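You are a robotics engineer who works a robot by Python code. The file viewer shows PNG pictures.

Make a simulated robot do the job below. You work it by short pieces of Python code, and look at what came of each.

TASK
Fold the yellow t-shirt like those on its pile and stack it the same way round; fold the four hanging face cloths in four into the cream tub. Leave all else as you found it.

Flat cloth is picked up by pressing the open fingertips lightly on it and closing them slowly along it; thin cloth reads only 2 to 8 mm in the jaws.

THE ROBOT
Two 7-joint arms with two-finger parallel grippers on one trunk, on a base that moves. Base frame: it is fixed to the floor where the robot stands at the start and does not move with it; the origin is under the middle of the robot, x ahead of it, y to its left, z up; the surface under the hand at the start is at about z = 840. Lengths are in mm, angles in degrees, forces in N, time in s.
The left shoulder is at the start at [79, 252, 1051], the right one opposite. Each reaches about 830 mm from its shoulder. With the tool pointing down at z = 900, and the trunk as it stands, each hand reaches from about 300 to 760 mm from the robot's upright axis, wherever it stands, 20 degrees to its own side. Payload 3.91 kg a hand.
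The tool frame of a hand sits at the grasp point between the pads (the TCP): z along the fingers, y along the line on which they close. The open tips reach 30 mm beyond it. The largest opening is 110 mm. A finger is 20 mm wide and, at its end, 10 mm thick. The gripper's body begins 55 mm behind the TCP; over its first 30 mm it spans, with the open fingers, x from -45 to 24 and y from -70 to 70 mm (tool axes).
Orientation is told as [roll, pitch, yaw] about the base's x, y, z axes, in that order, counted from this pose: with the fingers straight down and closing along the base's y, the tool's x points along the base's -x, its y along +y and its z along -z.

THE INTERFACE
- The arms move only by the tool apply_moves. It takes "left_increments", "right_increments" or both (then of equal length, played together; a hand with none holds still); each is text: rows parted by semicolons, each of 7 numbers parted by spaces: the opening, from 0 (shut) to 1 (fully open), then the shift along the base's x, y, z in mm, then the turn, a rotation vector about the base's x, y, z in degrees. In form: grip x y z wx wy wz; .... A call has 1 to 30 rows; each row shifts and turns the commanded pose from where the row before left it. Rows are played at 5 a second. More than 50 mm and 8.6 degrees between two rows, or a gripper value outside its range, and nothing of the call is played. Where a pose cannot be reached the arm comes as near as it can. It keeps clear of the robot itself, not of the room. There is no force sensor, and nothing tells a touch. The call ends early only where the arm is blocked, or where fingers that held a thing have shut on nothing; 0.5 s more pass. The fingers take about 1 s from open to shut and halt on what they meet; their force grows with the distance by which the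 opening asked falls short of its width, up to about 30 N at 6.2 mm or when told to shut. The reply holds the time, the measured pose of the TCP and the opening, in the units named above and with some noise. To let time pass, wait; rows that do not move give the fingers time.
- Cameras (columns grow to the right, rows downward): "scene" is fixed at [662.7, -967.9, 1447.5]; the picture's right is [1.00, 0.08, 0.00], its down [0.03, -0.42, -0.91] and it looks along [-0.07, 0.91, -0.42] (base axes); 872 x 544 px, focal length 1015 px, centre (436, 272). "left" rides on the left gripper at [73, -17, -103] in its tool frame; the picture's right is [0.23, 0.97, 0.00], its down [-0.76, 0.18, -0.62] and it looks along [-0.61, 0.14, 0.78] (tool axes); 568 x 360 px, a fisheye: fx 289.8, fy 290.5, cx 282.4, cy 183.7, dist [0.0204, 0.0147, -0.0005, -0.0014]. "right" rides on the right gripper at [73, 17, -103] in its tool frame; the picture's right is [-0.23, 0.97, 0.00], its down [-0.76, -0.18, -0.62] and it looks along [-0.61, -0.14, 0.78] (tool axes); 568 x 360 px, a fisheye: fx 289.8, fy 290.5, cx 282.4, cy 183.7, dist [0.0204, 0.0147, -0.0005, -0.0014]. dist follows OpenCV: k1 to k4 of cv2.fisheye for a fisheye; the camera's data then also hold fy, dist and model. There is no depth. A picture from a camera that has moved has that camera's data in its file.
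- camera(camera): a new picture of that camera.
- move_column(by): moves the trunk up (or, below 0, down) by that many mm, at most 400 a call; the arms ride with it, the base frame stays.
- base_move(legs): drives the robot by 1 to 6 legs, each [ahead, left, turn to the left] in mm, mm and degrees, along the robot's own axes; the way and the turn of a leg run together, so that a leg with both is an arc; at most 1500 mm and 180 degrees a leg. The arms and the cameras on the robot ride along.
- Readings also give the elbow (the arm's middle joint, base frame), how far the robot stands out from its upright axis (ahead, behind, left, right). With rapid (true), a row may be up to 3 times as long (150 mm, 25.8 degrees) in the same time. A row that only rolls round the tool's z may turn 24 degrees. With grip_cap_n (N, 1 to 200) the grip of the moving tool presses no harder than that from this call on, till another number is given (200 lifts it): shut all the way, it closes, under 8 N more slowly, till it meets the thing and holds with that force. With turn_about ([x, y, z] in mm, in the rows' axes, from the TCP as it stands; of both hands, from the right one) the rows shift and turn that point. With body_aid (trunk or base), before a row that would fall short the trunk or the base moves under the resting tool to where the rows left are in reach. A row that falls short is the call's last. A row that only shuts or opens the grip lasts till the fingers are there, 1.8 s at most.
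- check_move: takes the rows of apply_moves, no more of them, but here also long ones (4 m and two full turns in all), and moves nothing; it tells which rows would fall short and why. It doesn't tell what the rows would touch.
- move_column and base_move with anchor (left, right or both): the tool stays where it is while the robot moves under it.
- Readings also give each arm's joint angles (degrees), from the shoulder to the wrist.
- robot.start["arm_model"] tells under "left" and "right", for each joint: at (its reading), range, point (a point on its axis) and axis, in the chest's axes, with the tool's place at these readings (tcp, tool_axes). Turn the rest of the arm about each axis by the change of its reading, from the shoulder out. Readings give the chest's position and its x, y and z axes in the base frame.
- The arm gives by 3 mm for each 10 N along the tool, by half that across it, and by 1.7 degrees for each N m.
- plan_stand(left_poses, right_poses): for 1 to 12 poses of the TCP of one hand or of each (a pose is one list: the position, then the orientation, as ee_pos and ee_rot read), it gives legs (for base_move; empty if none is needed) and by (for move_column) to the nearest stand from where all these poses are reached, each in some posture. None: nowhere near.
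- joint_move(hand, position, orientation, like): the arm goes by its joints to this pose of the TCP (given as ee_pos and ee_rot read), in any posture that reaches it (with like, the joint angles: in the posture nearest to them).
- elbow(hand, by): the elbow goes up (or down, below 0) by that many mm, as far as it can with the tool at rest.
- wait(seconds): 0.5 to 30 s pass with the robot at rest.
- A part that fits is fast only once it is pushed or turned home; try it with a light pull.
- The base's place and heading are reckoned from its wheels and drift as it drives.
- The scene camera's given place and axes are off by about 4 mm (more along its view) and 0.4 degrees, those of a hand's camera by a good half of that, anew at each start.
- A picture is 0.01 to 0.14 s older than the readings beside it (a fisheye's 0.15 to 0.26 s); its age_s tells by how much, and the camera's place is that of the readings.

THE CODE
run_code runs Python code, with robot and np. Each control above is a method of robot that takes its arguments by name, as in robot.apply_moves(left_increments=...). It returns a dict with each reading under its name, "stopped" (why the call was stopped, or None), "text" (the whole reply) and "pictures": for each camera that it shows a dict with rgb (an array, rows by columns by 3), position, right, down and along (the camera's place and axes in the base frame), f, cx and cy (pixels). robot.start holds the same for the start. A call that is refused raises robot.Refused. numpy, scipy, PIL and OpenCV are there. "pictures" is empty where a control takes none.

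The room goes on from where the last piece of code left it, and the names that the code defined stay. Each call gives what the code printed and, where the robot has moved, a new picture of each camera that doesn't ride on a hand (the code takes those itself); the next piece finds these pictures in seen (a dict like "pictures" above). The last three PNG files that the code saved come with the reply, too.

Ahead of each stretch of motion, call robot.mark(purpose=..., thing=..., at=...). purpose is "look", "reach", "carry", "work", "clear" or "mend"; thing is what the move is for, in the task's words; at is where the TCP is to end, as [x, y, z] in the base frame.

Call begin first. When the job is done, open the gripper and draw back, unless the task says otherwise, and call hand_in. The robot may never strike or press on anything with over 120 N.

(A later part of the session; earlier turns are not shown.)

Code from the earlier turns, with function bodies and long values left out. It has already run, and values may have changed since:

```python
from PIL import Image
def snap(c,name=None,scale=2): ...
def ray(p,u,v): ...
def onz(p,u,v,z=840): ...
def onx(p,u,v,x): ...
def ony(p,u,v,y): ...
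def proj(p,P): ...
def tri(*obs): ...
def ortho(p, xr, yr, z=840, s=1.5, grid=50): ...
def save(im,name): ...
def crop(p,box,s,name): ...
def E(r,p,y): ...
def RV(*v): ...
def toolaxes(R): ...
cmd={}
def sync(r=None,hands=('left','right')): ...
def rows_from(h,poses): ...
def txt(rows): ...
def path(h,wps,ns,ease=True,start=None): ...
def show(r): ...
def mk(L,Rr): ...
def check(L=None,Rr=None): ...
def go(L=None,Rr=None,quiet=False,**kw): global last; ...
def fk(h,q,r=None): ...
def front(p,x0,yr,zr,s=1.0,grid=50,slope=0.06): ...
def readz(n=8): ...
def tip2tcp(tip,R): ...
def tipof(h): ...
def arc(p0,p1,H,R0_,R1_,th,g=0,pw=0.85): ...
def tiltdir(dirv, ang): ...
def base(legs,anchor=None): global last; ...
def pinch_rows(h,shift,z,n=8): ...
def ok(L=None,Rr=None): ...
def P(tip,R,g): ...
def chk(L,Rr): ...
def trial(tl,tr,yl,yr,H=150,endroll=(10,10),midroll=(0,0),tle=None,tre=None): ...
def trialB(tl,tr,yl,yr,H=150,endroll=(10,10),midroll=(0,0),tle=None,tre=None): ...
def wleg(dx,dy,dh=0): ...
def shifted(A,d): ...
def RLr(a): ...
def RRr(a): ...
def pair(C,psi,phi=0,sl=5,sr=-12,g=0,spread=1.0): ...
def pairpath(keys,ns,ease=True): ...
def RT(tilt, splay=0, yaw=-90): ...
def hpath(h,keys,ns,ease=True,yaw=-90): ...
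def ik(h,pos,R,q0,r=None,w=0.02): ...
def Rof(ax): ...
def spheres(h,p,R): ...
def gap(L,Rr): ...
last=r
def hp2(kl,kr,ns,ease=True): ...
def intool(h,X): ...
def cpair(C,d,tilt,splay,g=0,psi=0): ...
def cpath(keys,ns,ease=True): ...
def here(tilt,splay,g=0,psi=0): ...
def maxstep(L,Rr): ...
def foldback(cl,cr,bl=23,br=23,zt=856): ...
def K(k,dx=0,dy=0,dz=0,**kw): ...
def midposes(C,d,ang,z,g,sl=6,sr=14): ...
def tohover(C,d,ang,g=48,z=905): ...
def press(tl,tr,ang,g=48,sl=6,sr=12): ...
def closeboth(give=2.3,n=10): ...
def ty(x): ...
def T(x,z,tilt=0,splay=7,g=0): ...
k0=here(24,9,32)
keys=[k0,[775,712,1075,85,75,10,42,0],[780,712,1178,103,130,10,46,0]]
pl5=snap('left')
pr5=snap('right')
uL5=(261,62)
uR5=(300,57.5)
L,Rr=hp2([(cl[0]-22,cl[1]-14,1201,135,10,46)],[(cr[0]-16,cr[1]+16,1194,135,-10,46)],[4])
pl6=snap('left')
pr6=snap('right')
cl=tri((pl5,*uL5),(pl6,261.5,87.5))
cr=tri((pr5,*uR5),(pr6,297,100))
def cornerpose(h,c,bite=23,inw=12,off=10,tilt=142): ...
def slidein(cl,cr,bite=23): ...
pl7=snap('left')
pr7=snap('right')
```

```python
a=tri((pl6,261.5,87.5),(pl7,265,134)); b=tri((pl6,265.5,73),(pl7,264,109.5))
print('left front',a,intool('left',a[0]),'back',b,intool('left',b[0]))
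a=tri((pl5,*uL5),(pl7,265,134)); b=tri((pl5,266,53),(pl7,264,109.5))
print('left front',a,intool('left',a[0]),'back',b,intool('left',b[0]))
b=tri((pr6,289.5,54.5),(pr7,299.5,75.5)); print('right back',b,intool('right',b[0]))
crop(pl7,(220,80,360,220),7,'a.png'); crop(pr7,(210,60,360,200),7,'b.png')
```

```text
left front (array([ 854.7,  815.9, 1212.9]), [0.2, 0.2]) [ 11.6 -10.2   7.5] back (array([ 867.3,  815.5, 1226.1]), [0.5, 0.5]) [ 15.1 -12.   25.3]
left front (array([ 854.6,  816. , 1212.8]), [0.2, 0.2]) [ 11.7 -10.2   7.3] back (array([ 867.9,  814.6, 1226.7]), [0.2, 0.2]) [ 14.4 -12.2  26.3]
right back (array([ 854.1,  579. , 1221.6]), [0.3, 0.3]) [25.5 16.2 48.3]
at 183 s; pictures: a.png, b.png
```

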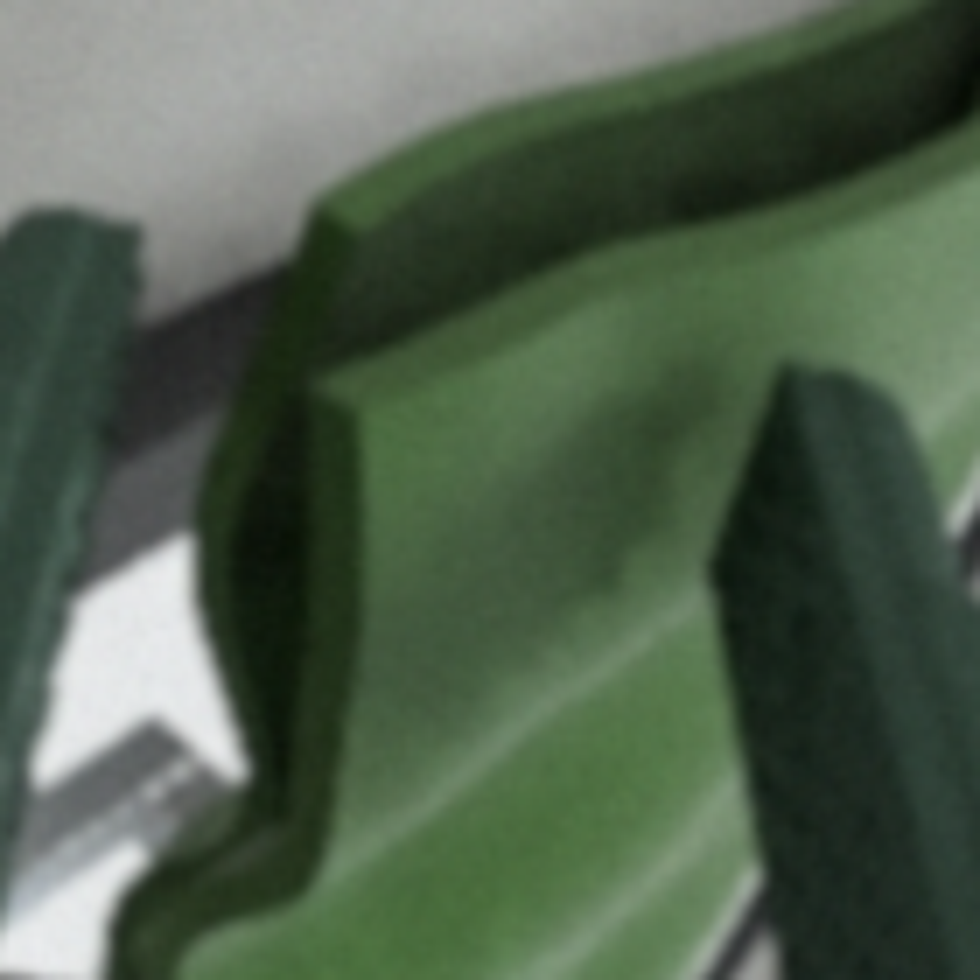

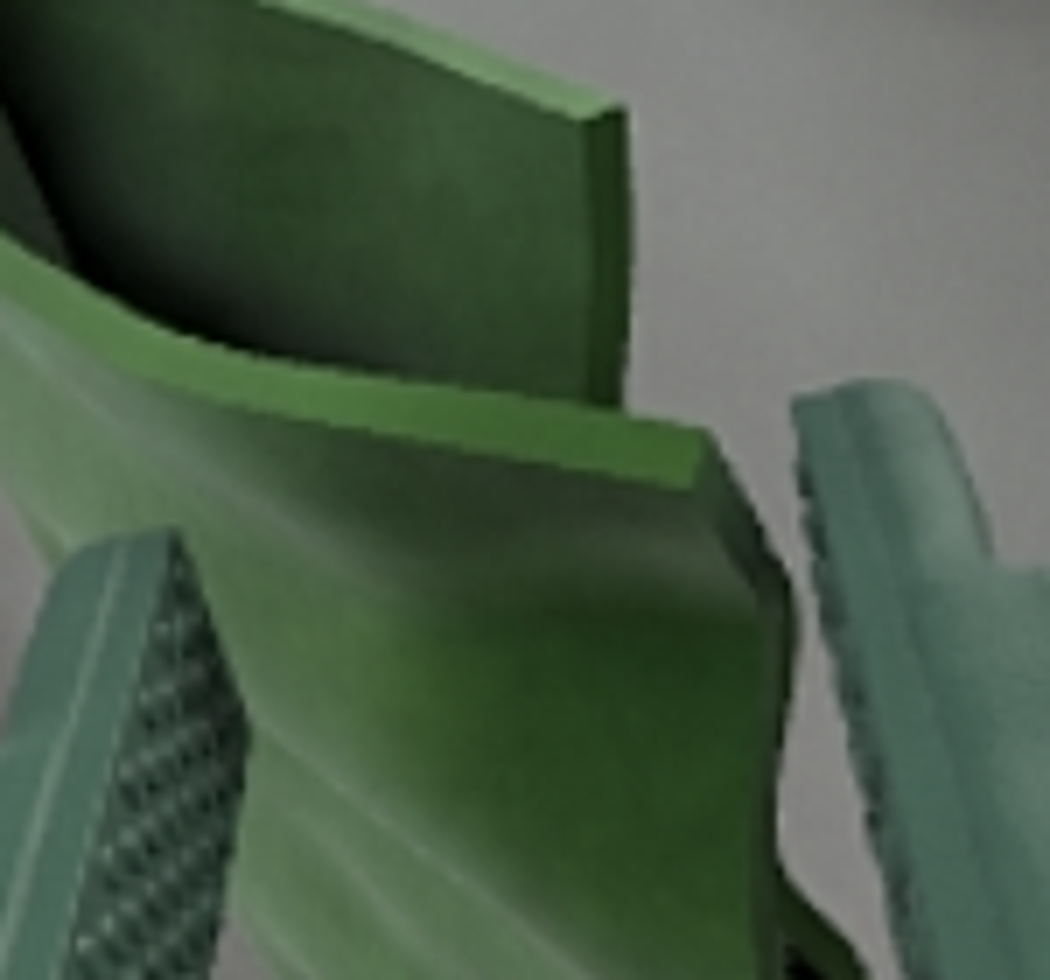

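```python
def closecorners(dl=(0,0,0),dr=(0,0,0)):
    out=[]
    for h,dv in (('left',dl),('right',dr)):
        p=cmd[h][0]+toolaxes(cmd[h][1])@np.array(dv,float); R=cmd[h][1]
        out.append([(p,R,cmd[h][2]),(p,R,0.28),(p,R,0.14),(p,R,0),(p,R,0)])
    return go(*out)
robot.mark(purpose='work',thing='green face cloth (pinch its corners)',at=cmd['left'][0].tolist())
r=closecorners((0,0,-8),(2,-3,0))
pl7=snap('left');pr7=snap('right')
```

```text
t=185.4 
 left pos [835.7, 808.5, 1205.3] rot [141.6, 7.9, -99.7] w 2.9  err [ 0.2  0.2 -0.3] j [118, 29, -80, 70, -77, -49, 45]
 right pos [808.4, 596.3, 1192.8] rot [-141.6, 7.8, 92.9] w 4.4  err [ 0.2 -0.3  0.1] j [131, 10, -106, 63, -53, -67, 40] 
 stopped: None chest [134.7, 670.0, 1060.4] base [70.8, 677.7, -3.4]
at 186 s; pictures: scene, left.png, right.png
```

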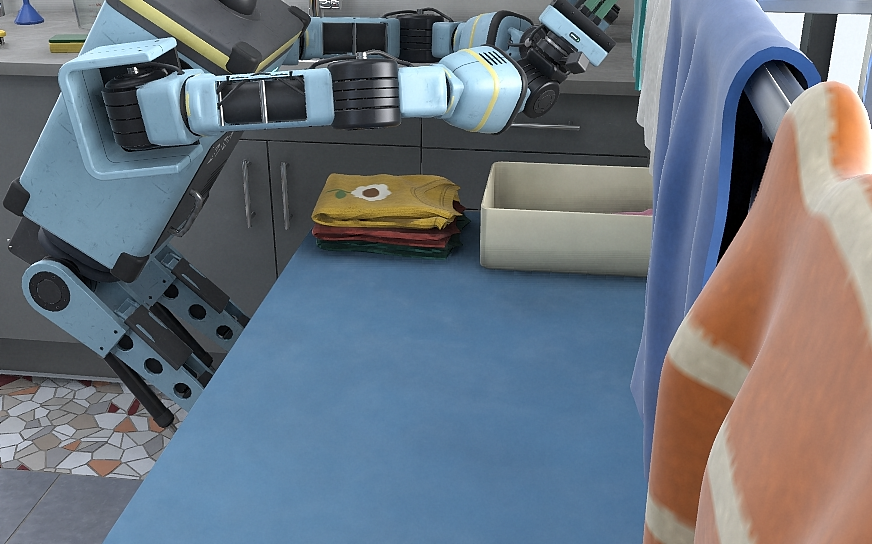

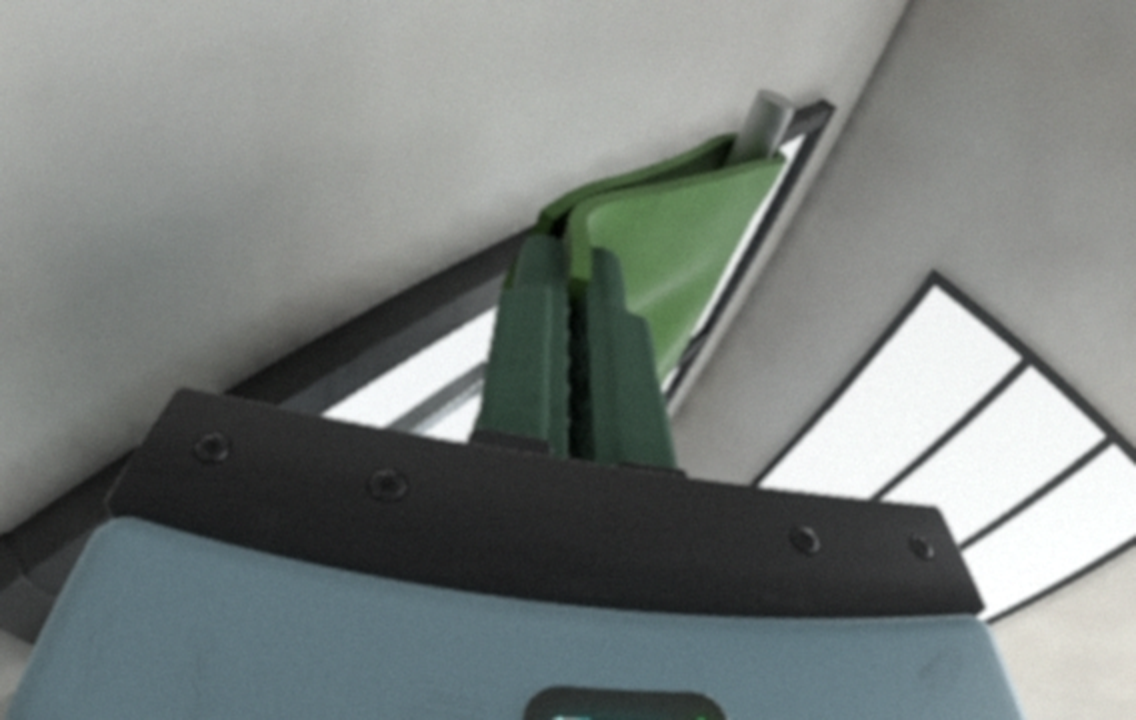

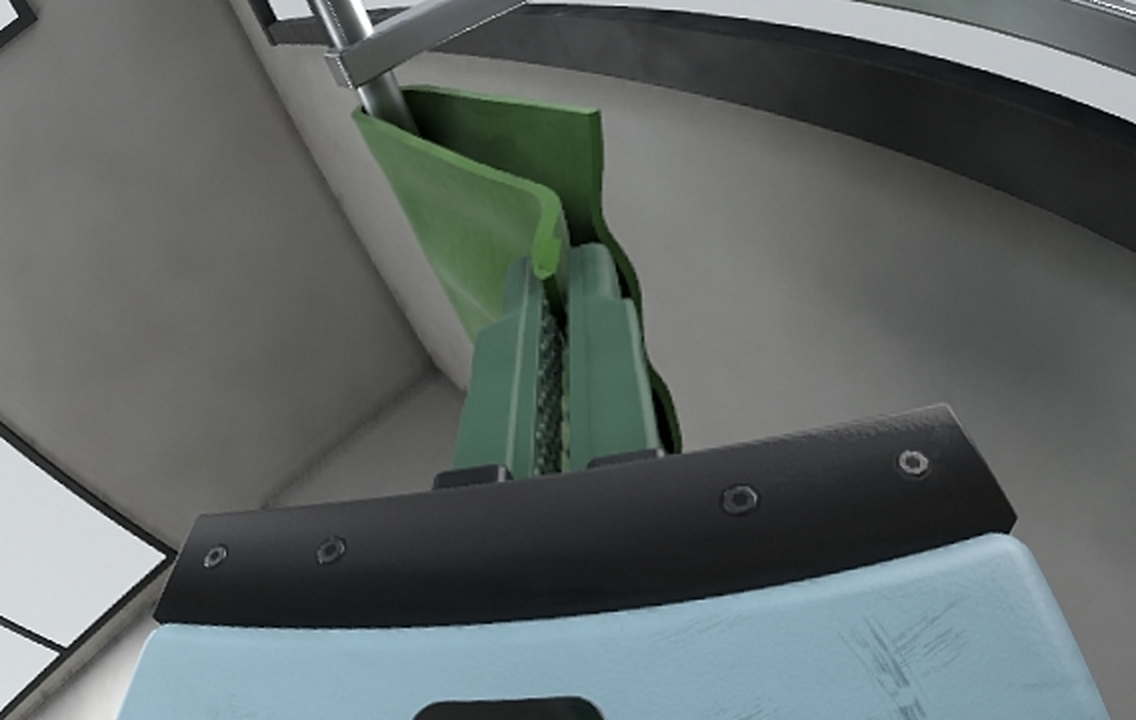

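```python
k0=here(142,10); print(np.round(k0))
def pulloff(k0,yend,xend=605,dend=109):
    x,y=k0[0],k0[1]
    return [k0,[x-52,y+2,1255,dend-3,115,14,0,0],[x-120,y+(yend-y)*.2,1305,dend,88,20,0,0],[x-188,y+(yend-y)*.6,1328,dend,64,22,0,0],[xend,yend,1280,dend,42,22,0,0]]
keys=pulloff(k0,660,600)
L,Rr=cpath(keys,[5,5,5,4]); print(maxstep(L,Rr)); ok(L,Rr)
robot.mark(purpose='carry',thing='green face cloth off the rail to the table',at=L[-1][0].tolist())
go(L,Rr)
pl7=snap('left');pr7=snap('right')
```

```text
[ 840.  701. 1222.  102.  142.   10.    0.    0.]
(np.float64(22.3), np.float64(6.1))
t=189.7 
 left pos [586.6, 779.6, 1304.4] rot [44.4, -15.8, -109.2] w 2.9  err [-2.2 -1.6  0.2] j [154, 34, -60, 90, 93, -96, -35]
 right pos [572.5, 542.1, 1298.6] rot [-44.5, -16.2, 102.3] w 4.4  err [-1.6  1.   1.4] j [153, 29, -60, 90, 91, -95, -32] 
 stopped: None chest [134.6, 669.9, 1060.5] base [70.8, 677.7, -3.4]
at 190 s; pictures: scene, left.png, right.png
```

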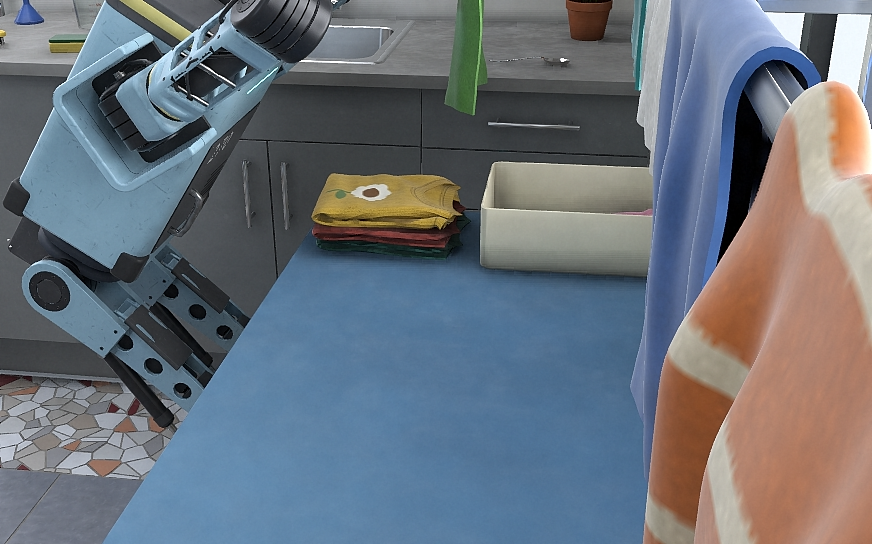

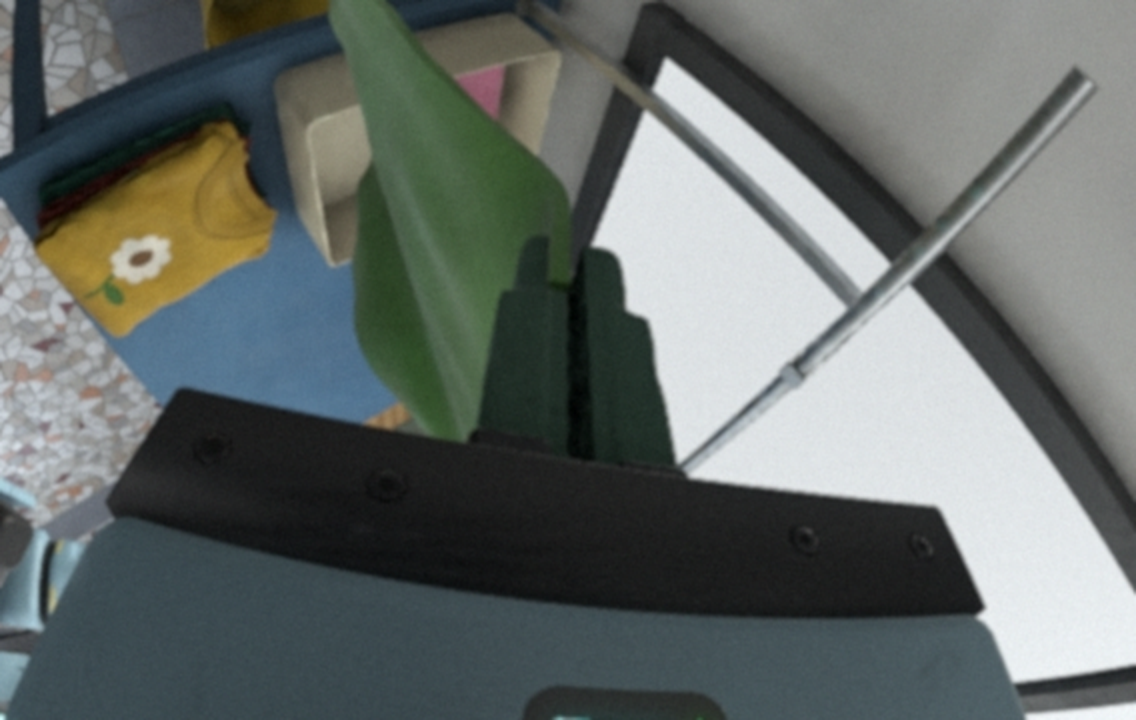

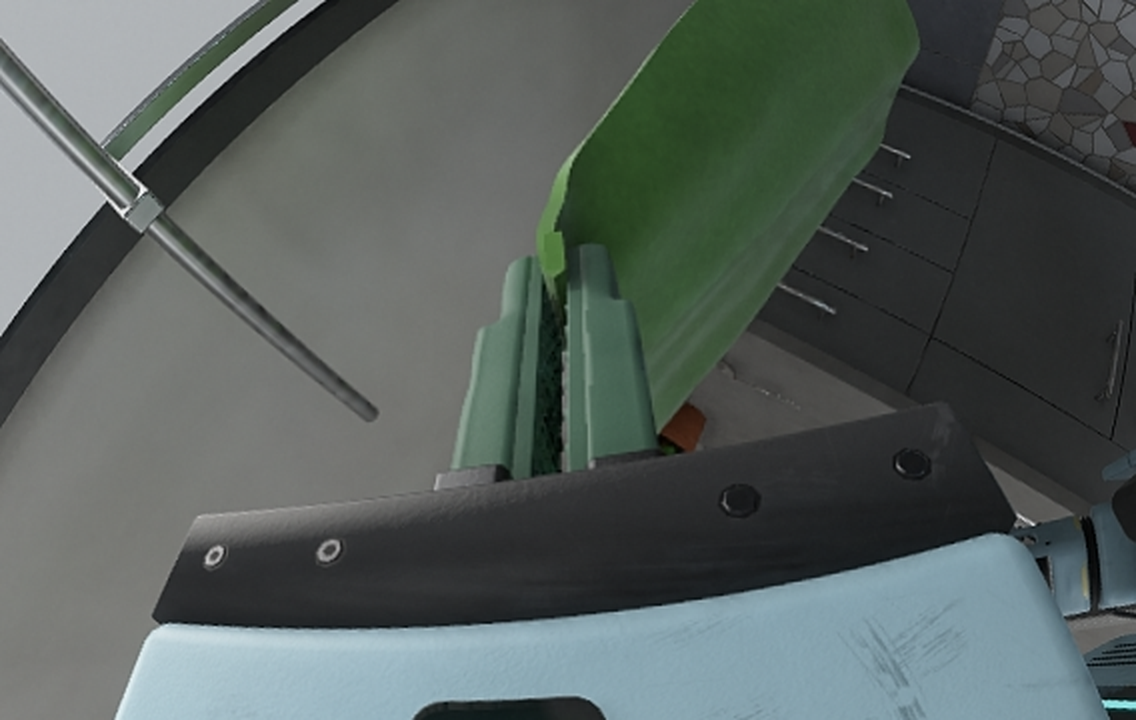

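```python
k0=here(42,22)
L,Rr=cpath([k0,K(k0,-4,-2,-20,d=105.5,tilt=34)],[2],ease=False); ok(L,Rr); go(L,Rr)
r=base([wleg(0,-300,0),wleg(45,-225,0)])
ps7=robot.camera(camera='scene')['pictures']['scene']; pl7=snap('left');pr7=snap('right')
print(tipof('left'),tipof('right'))
```

```text
t=193.5 
 left pos [587.2, 775.8, 1285.8] rot [36.1, -17.9, -106.1] w 2.9  err [-0.4  0.3 -0.8] j [153, 32, -60, 87, 97, -100, -33]
 right pos [573.3, 542.7, 1279.8] rot [-36.0, -18.1, 99.4] w 4.4  err [-0.   0.3  0.2] j [152, 27, -60, 86, 96, -99, -30] 
 stopped: None chest [134.8, 670.0, 1060.5] base [70.7, 677.7, -3.4]
t=199.2 
 left pos [631.0, 268.0, 1286.0] rot [36.2, -17.9, -105.8] w 2.9  err [  43.4 -507.5   -0.6] j [153, 32, -60, 87, 97, -100, -33]
 right pos [618.2, 35.1, 1279.9] rot [-36.0, -18.1, 99.7] w 4.4  err [  44.9 -507.3    0.3] j [152, 27, -60, 86, 96, -99, -30] 
 stopped: None chest [178.9, 160.4, 1060.4] base [116.5, 166.5, -3.2]
[ 646.  256. 1263.] [ 634.3   45.5 1256.8]
at 200 s; pictures: scene, left.png, right.png
```

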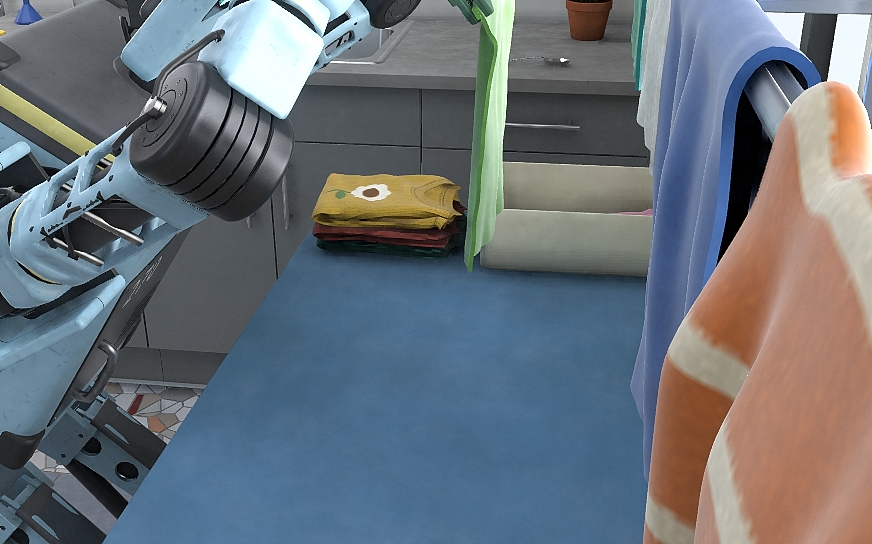

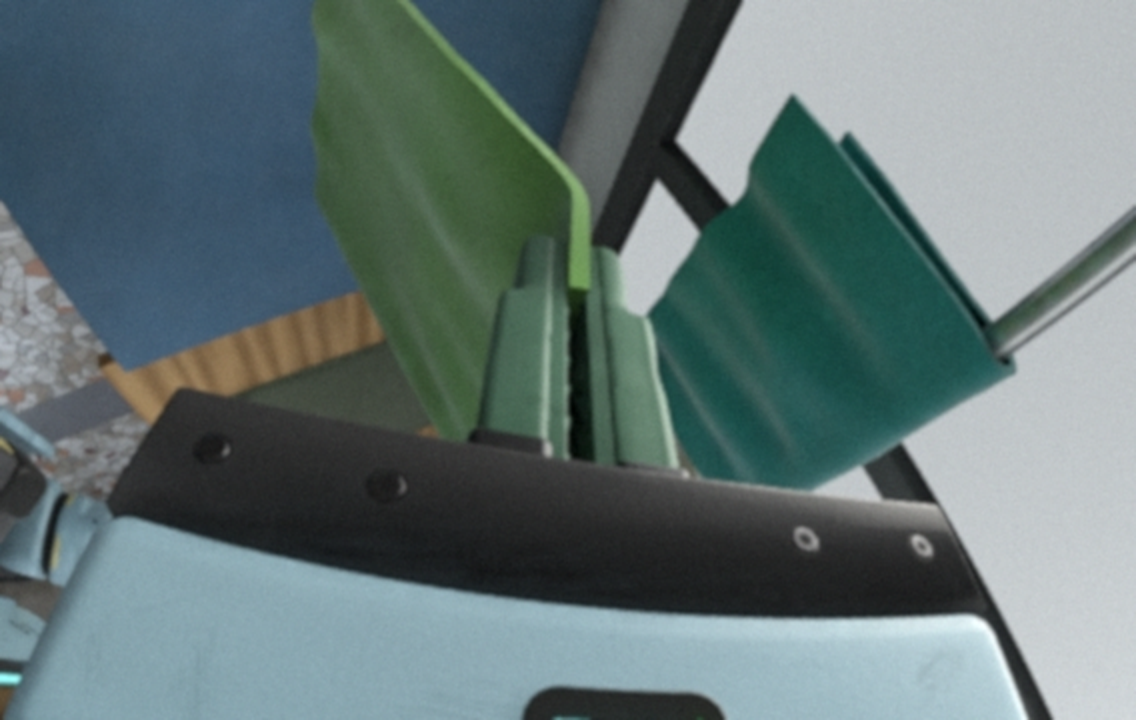

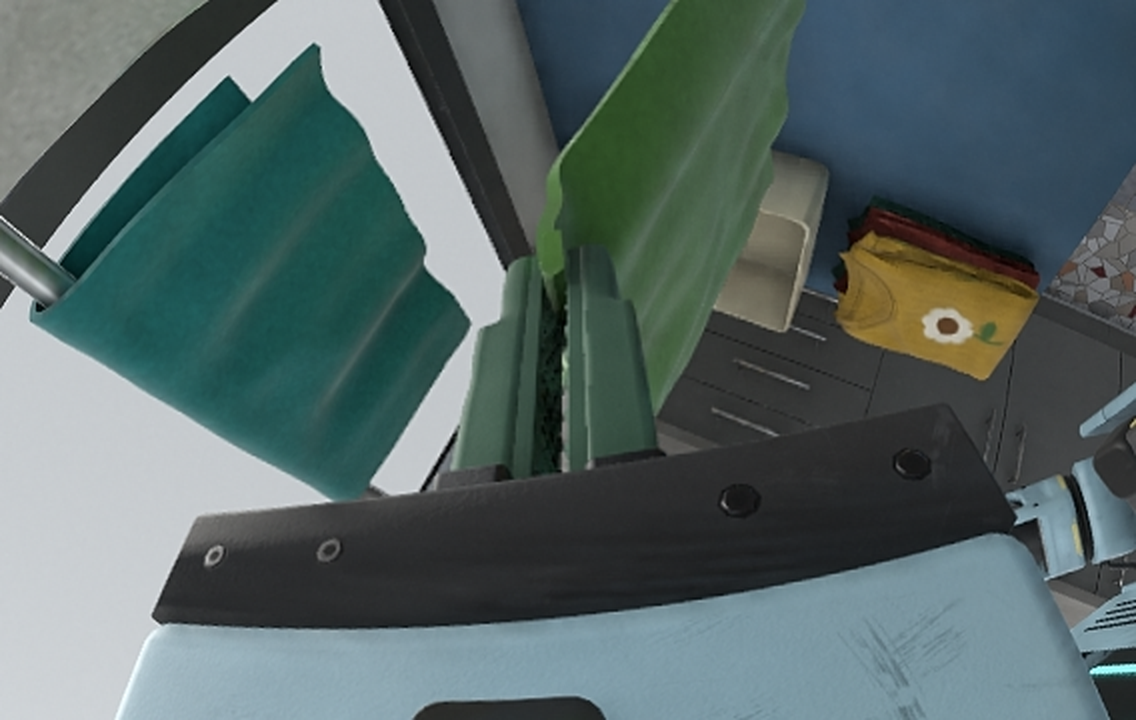

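```python
print('bottom',ony(ps7,470,270,35))
tealL=tri((pl7,396,47),(pr7,235,160)); tealR=tri((pl7,323,159),(pr7,159,22)); print(tealL,tealR)
def laykeys(k0,y,x0=590):
    d=k0[3]
    return [k0,[x0+2,y+3,1150,d,22,23,0,0],[x0+25,y+1,1105,d,20,19,0,0],[x0+90,y-3,1048,d,22,14,0,0],[x0+165,y-8,980,d,24,10,0,0]]
k0=here(34,22)
L,Rr=cpath(laykeys(k0,133),[6,2,3,4]); print(maxstep(L,Rr)); ok(L,Rr)
robot.mark(purpose='work',thing='green face cloth (lay half of it down)',at=L[-1][0].tolist())
go(L,Rr)
ps7=robot.camera(camera='scene')['pictures']['scene']; pl7=snap('left');pr7=snap('right')
```

```text
bottom [623.1  35.  988.5]
(array([ 810.6,  239.7, 1195. ]), [1.7, 1.7]) (array([ 805.4,   18.5, 1183. ]), [1.4, 1.4])
(np.float64(33.1), np.float64(2.7))
t=204.0 
 left pos [749.5, 236.4, 1010.5] rot [24.2, -9.2, -97.3] w 2.9  err [-0.3  0.2  0. ] j [129, 28, -77, 88, 80, -86, -33]
 right pos [736.2, 14.6, 1003.1] rot [-24.1, -9.3, 90.6] w 4.2  err [-0.1 -0.7 -0.4] j [127, 29, -75, 88, 78, -86, -33] 
 stopped: None chest [178.4, 160.2, 1061.7] base [116.5, 166.3, -3.2]
at 204 s; pictures: scene, left.png, right.png
```

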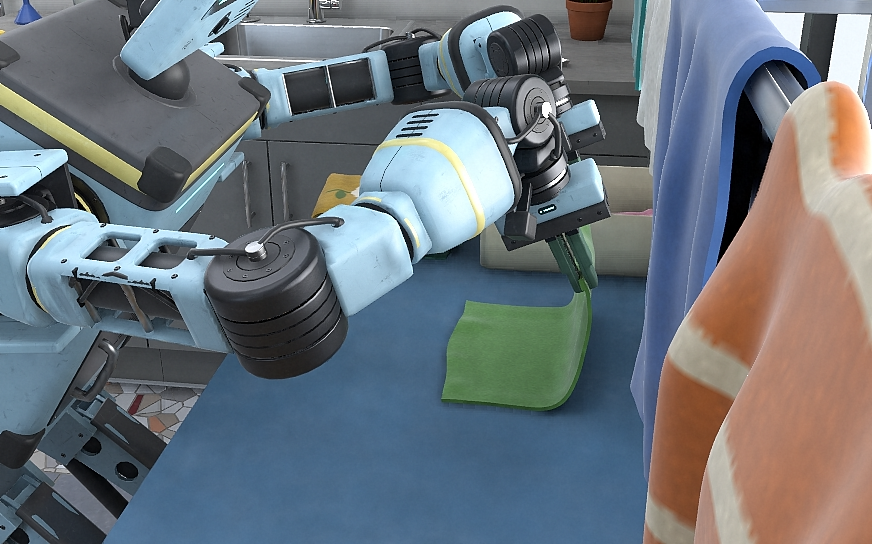

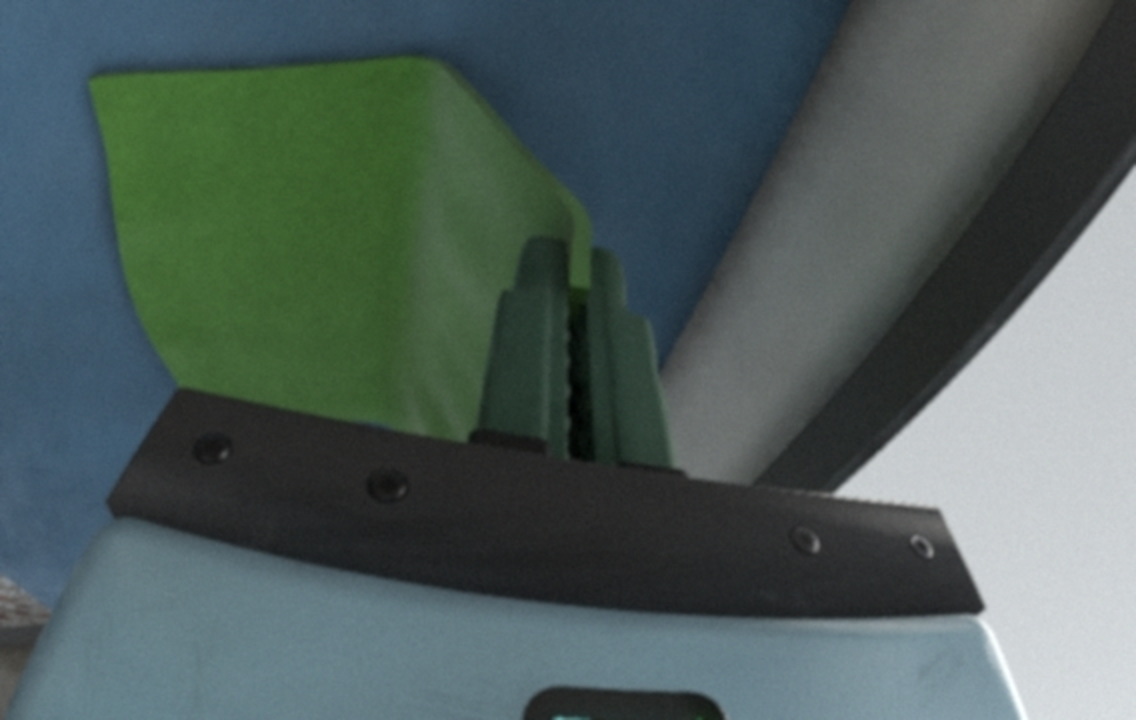

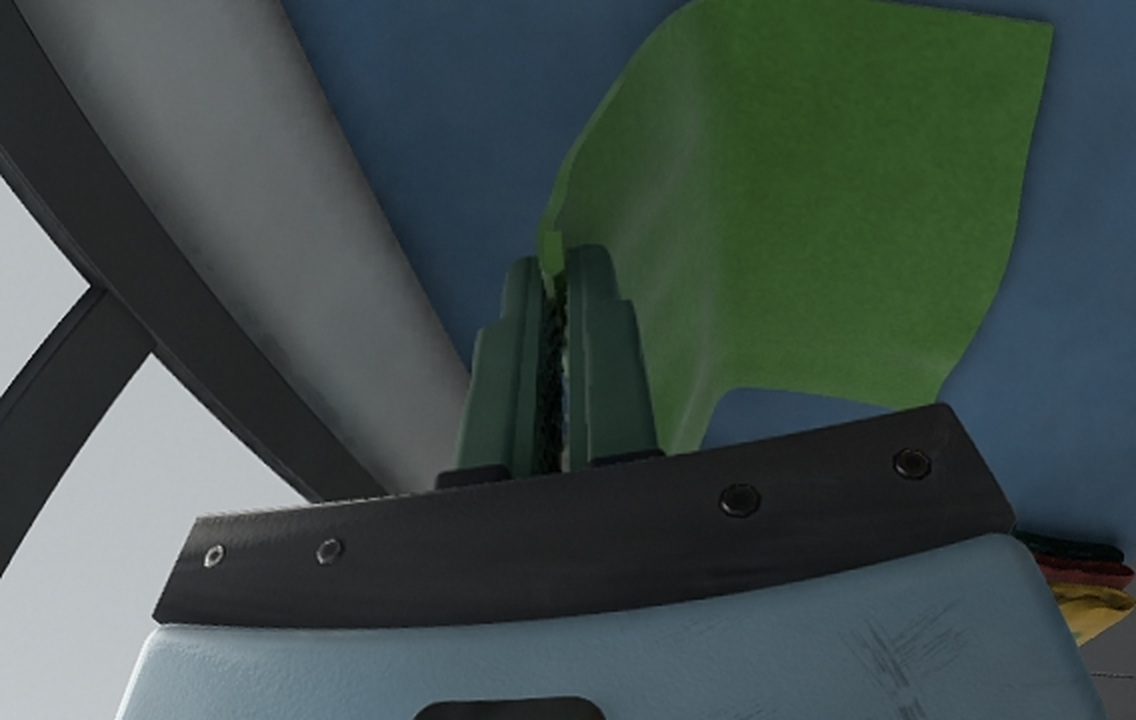

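```python
save(pl7['rgb'],'a.png') if False else None
```

```text
at 204 s; pictures: none, as the robot has not moved
```

```python
save_=lambda p,n,s=2: Image.fromarray(p['rgb']).resize((p['rgb'].shape[1]*s,p['rgb'].shape[0]*s),Image.LANCZOS).save(n)
save_(pl7,'a.png'); save_(pr7,'b.png'); save_(ps7,'c.png')
cl=onz(pl7,45,38.5,850); cr=onz(pr7,526,13,843); print(cl,cr)
print(onz(ps7,467,300,846),onz(ps7,442,401,846))
keys=foldback(cl,cr,24,18); print(np.round(keys,1))
```

```text
[611.9 249.3 850. ] [596.2  -3.  843. ]
[611.3 249.8 846. ] [595.9  -5.5 846. ]
end [625.1 122.8 846.5] psi -1.6 spacing 113.41948569534192 105.4190378982544
[[755.  125.  980.  105.4  24.   10.    0.    0. ]
 [712.1 124.3 955.  105.4  30.   10.    0.   -0.6]
 [661.5 123.4 910.  105.4  38.   10.    0.   -1.3]
 [625.1 122.8 856.  105.4  44.   10.    0.   -1.6]]
at 204 s; pictures: a.png, b.png, c.png
```

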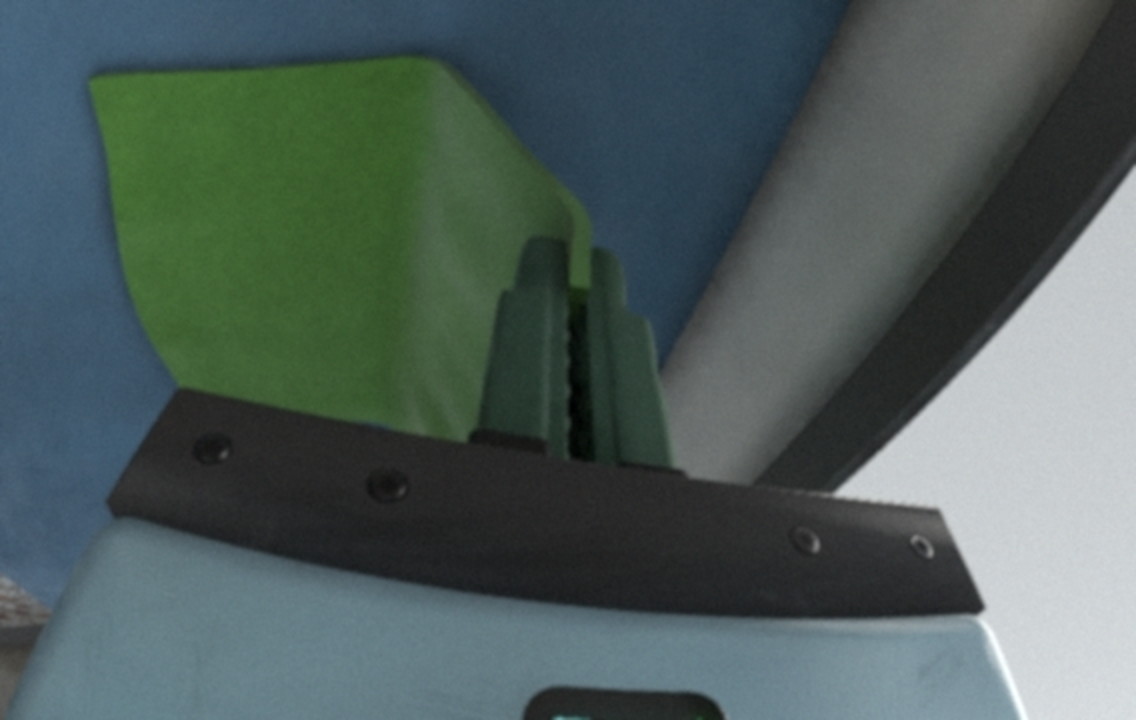

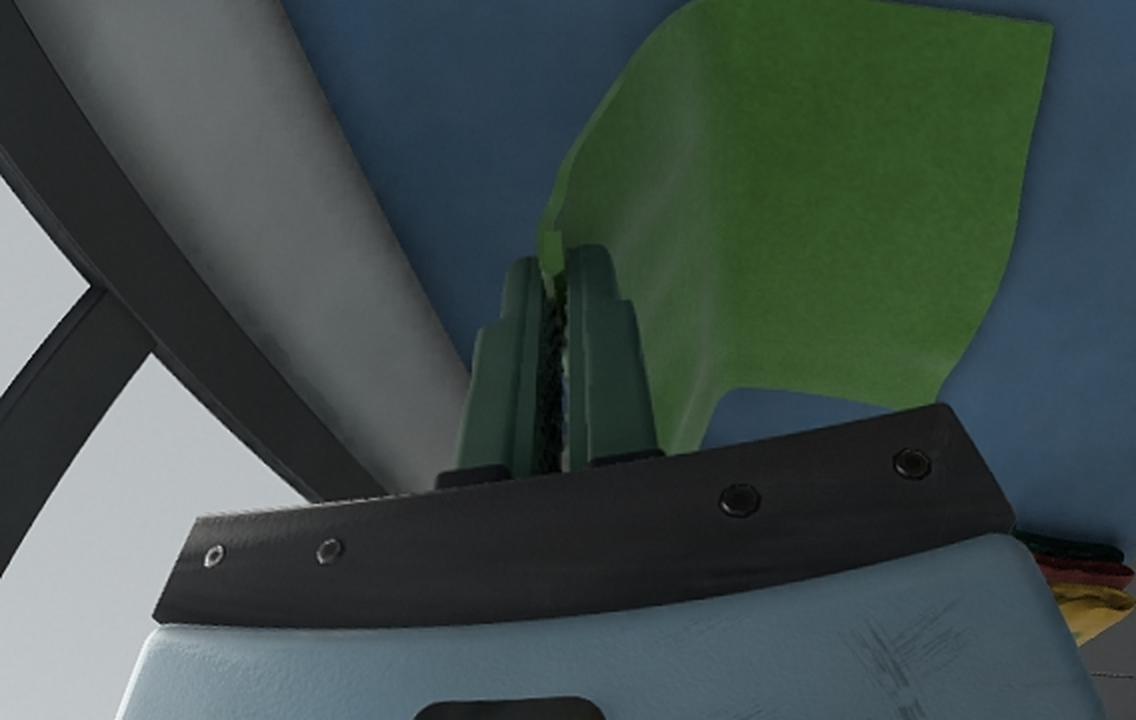

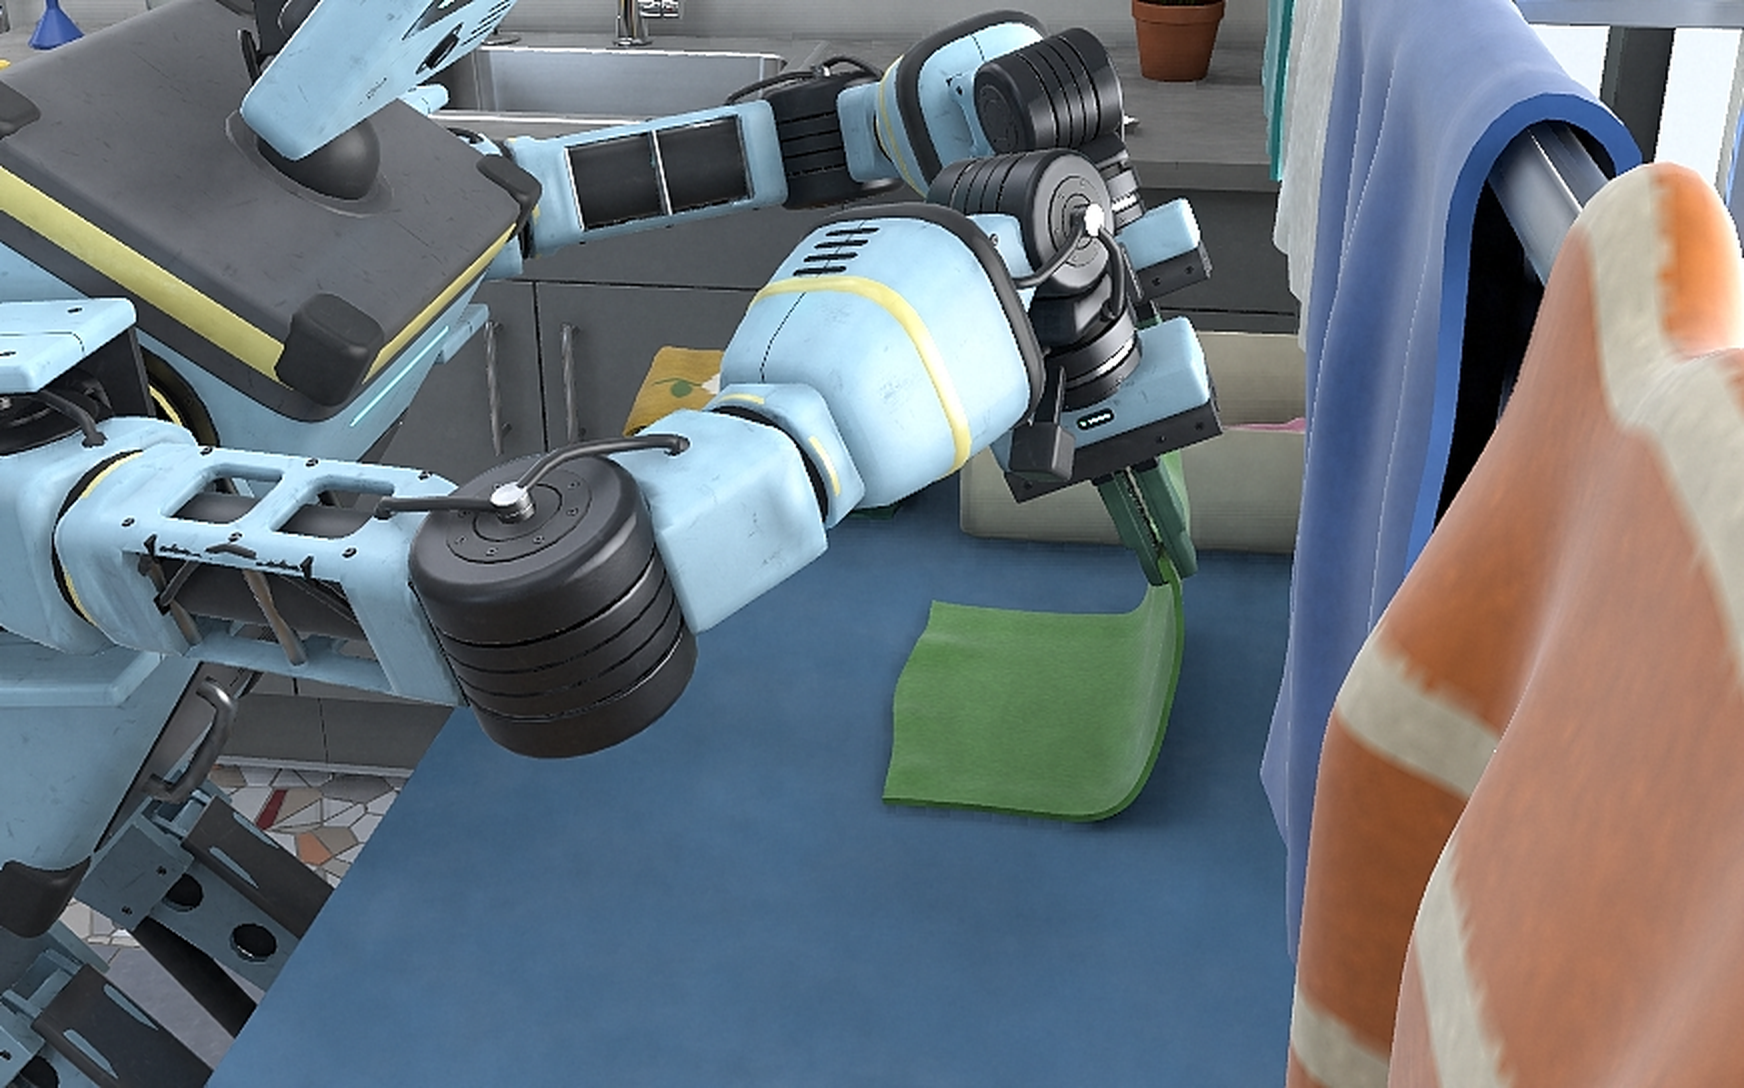

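```python
keys=foldback(cl,cr,24,17)
L,Rr=cpath(keys,[4,4,4]); ok(L,Rr)
robot.mark(purpose='work',thing='green face cloth: fold in half',at=[float(v) for v in L[-1][0]])
go(L,Rr)
pl8=snap('left'); pr8=snap('right'); ps8=snap('scene')
```

```text
end [624.6 122.8 846.5] psi -1.8 spacing 113.4338121346359 105.4190378982544
t=207.2 
 left pos [614.4, 235.0, 880.5] rot [44.0, -7.1, -102.1] w 2.9  err [-0.   0.1 -0.3] j [115, 40, -89, 133, 39, -82, 0]
 right pos [592.9, 14.8, 873.8] rot [-44.5, -7.1, 91.5] w 4.4  err [-1.   0.2  0. ] j [112, 43, -88, 136, 36, -85, 2] 
 stopped: None chest [178.8, 160.4, 1060.6] base [116.5, 166.3, -3.2]
at 207 s; pictures: scene, left.png, right.png, scene.png
```

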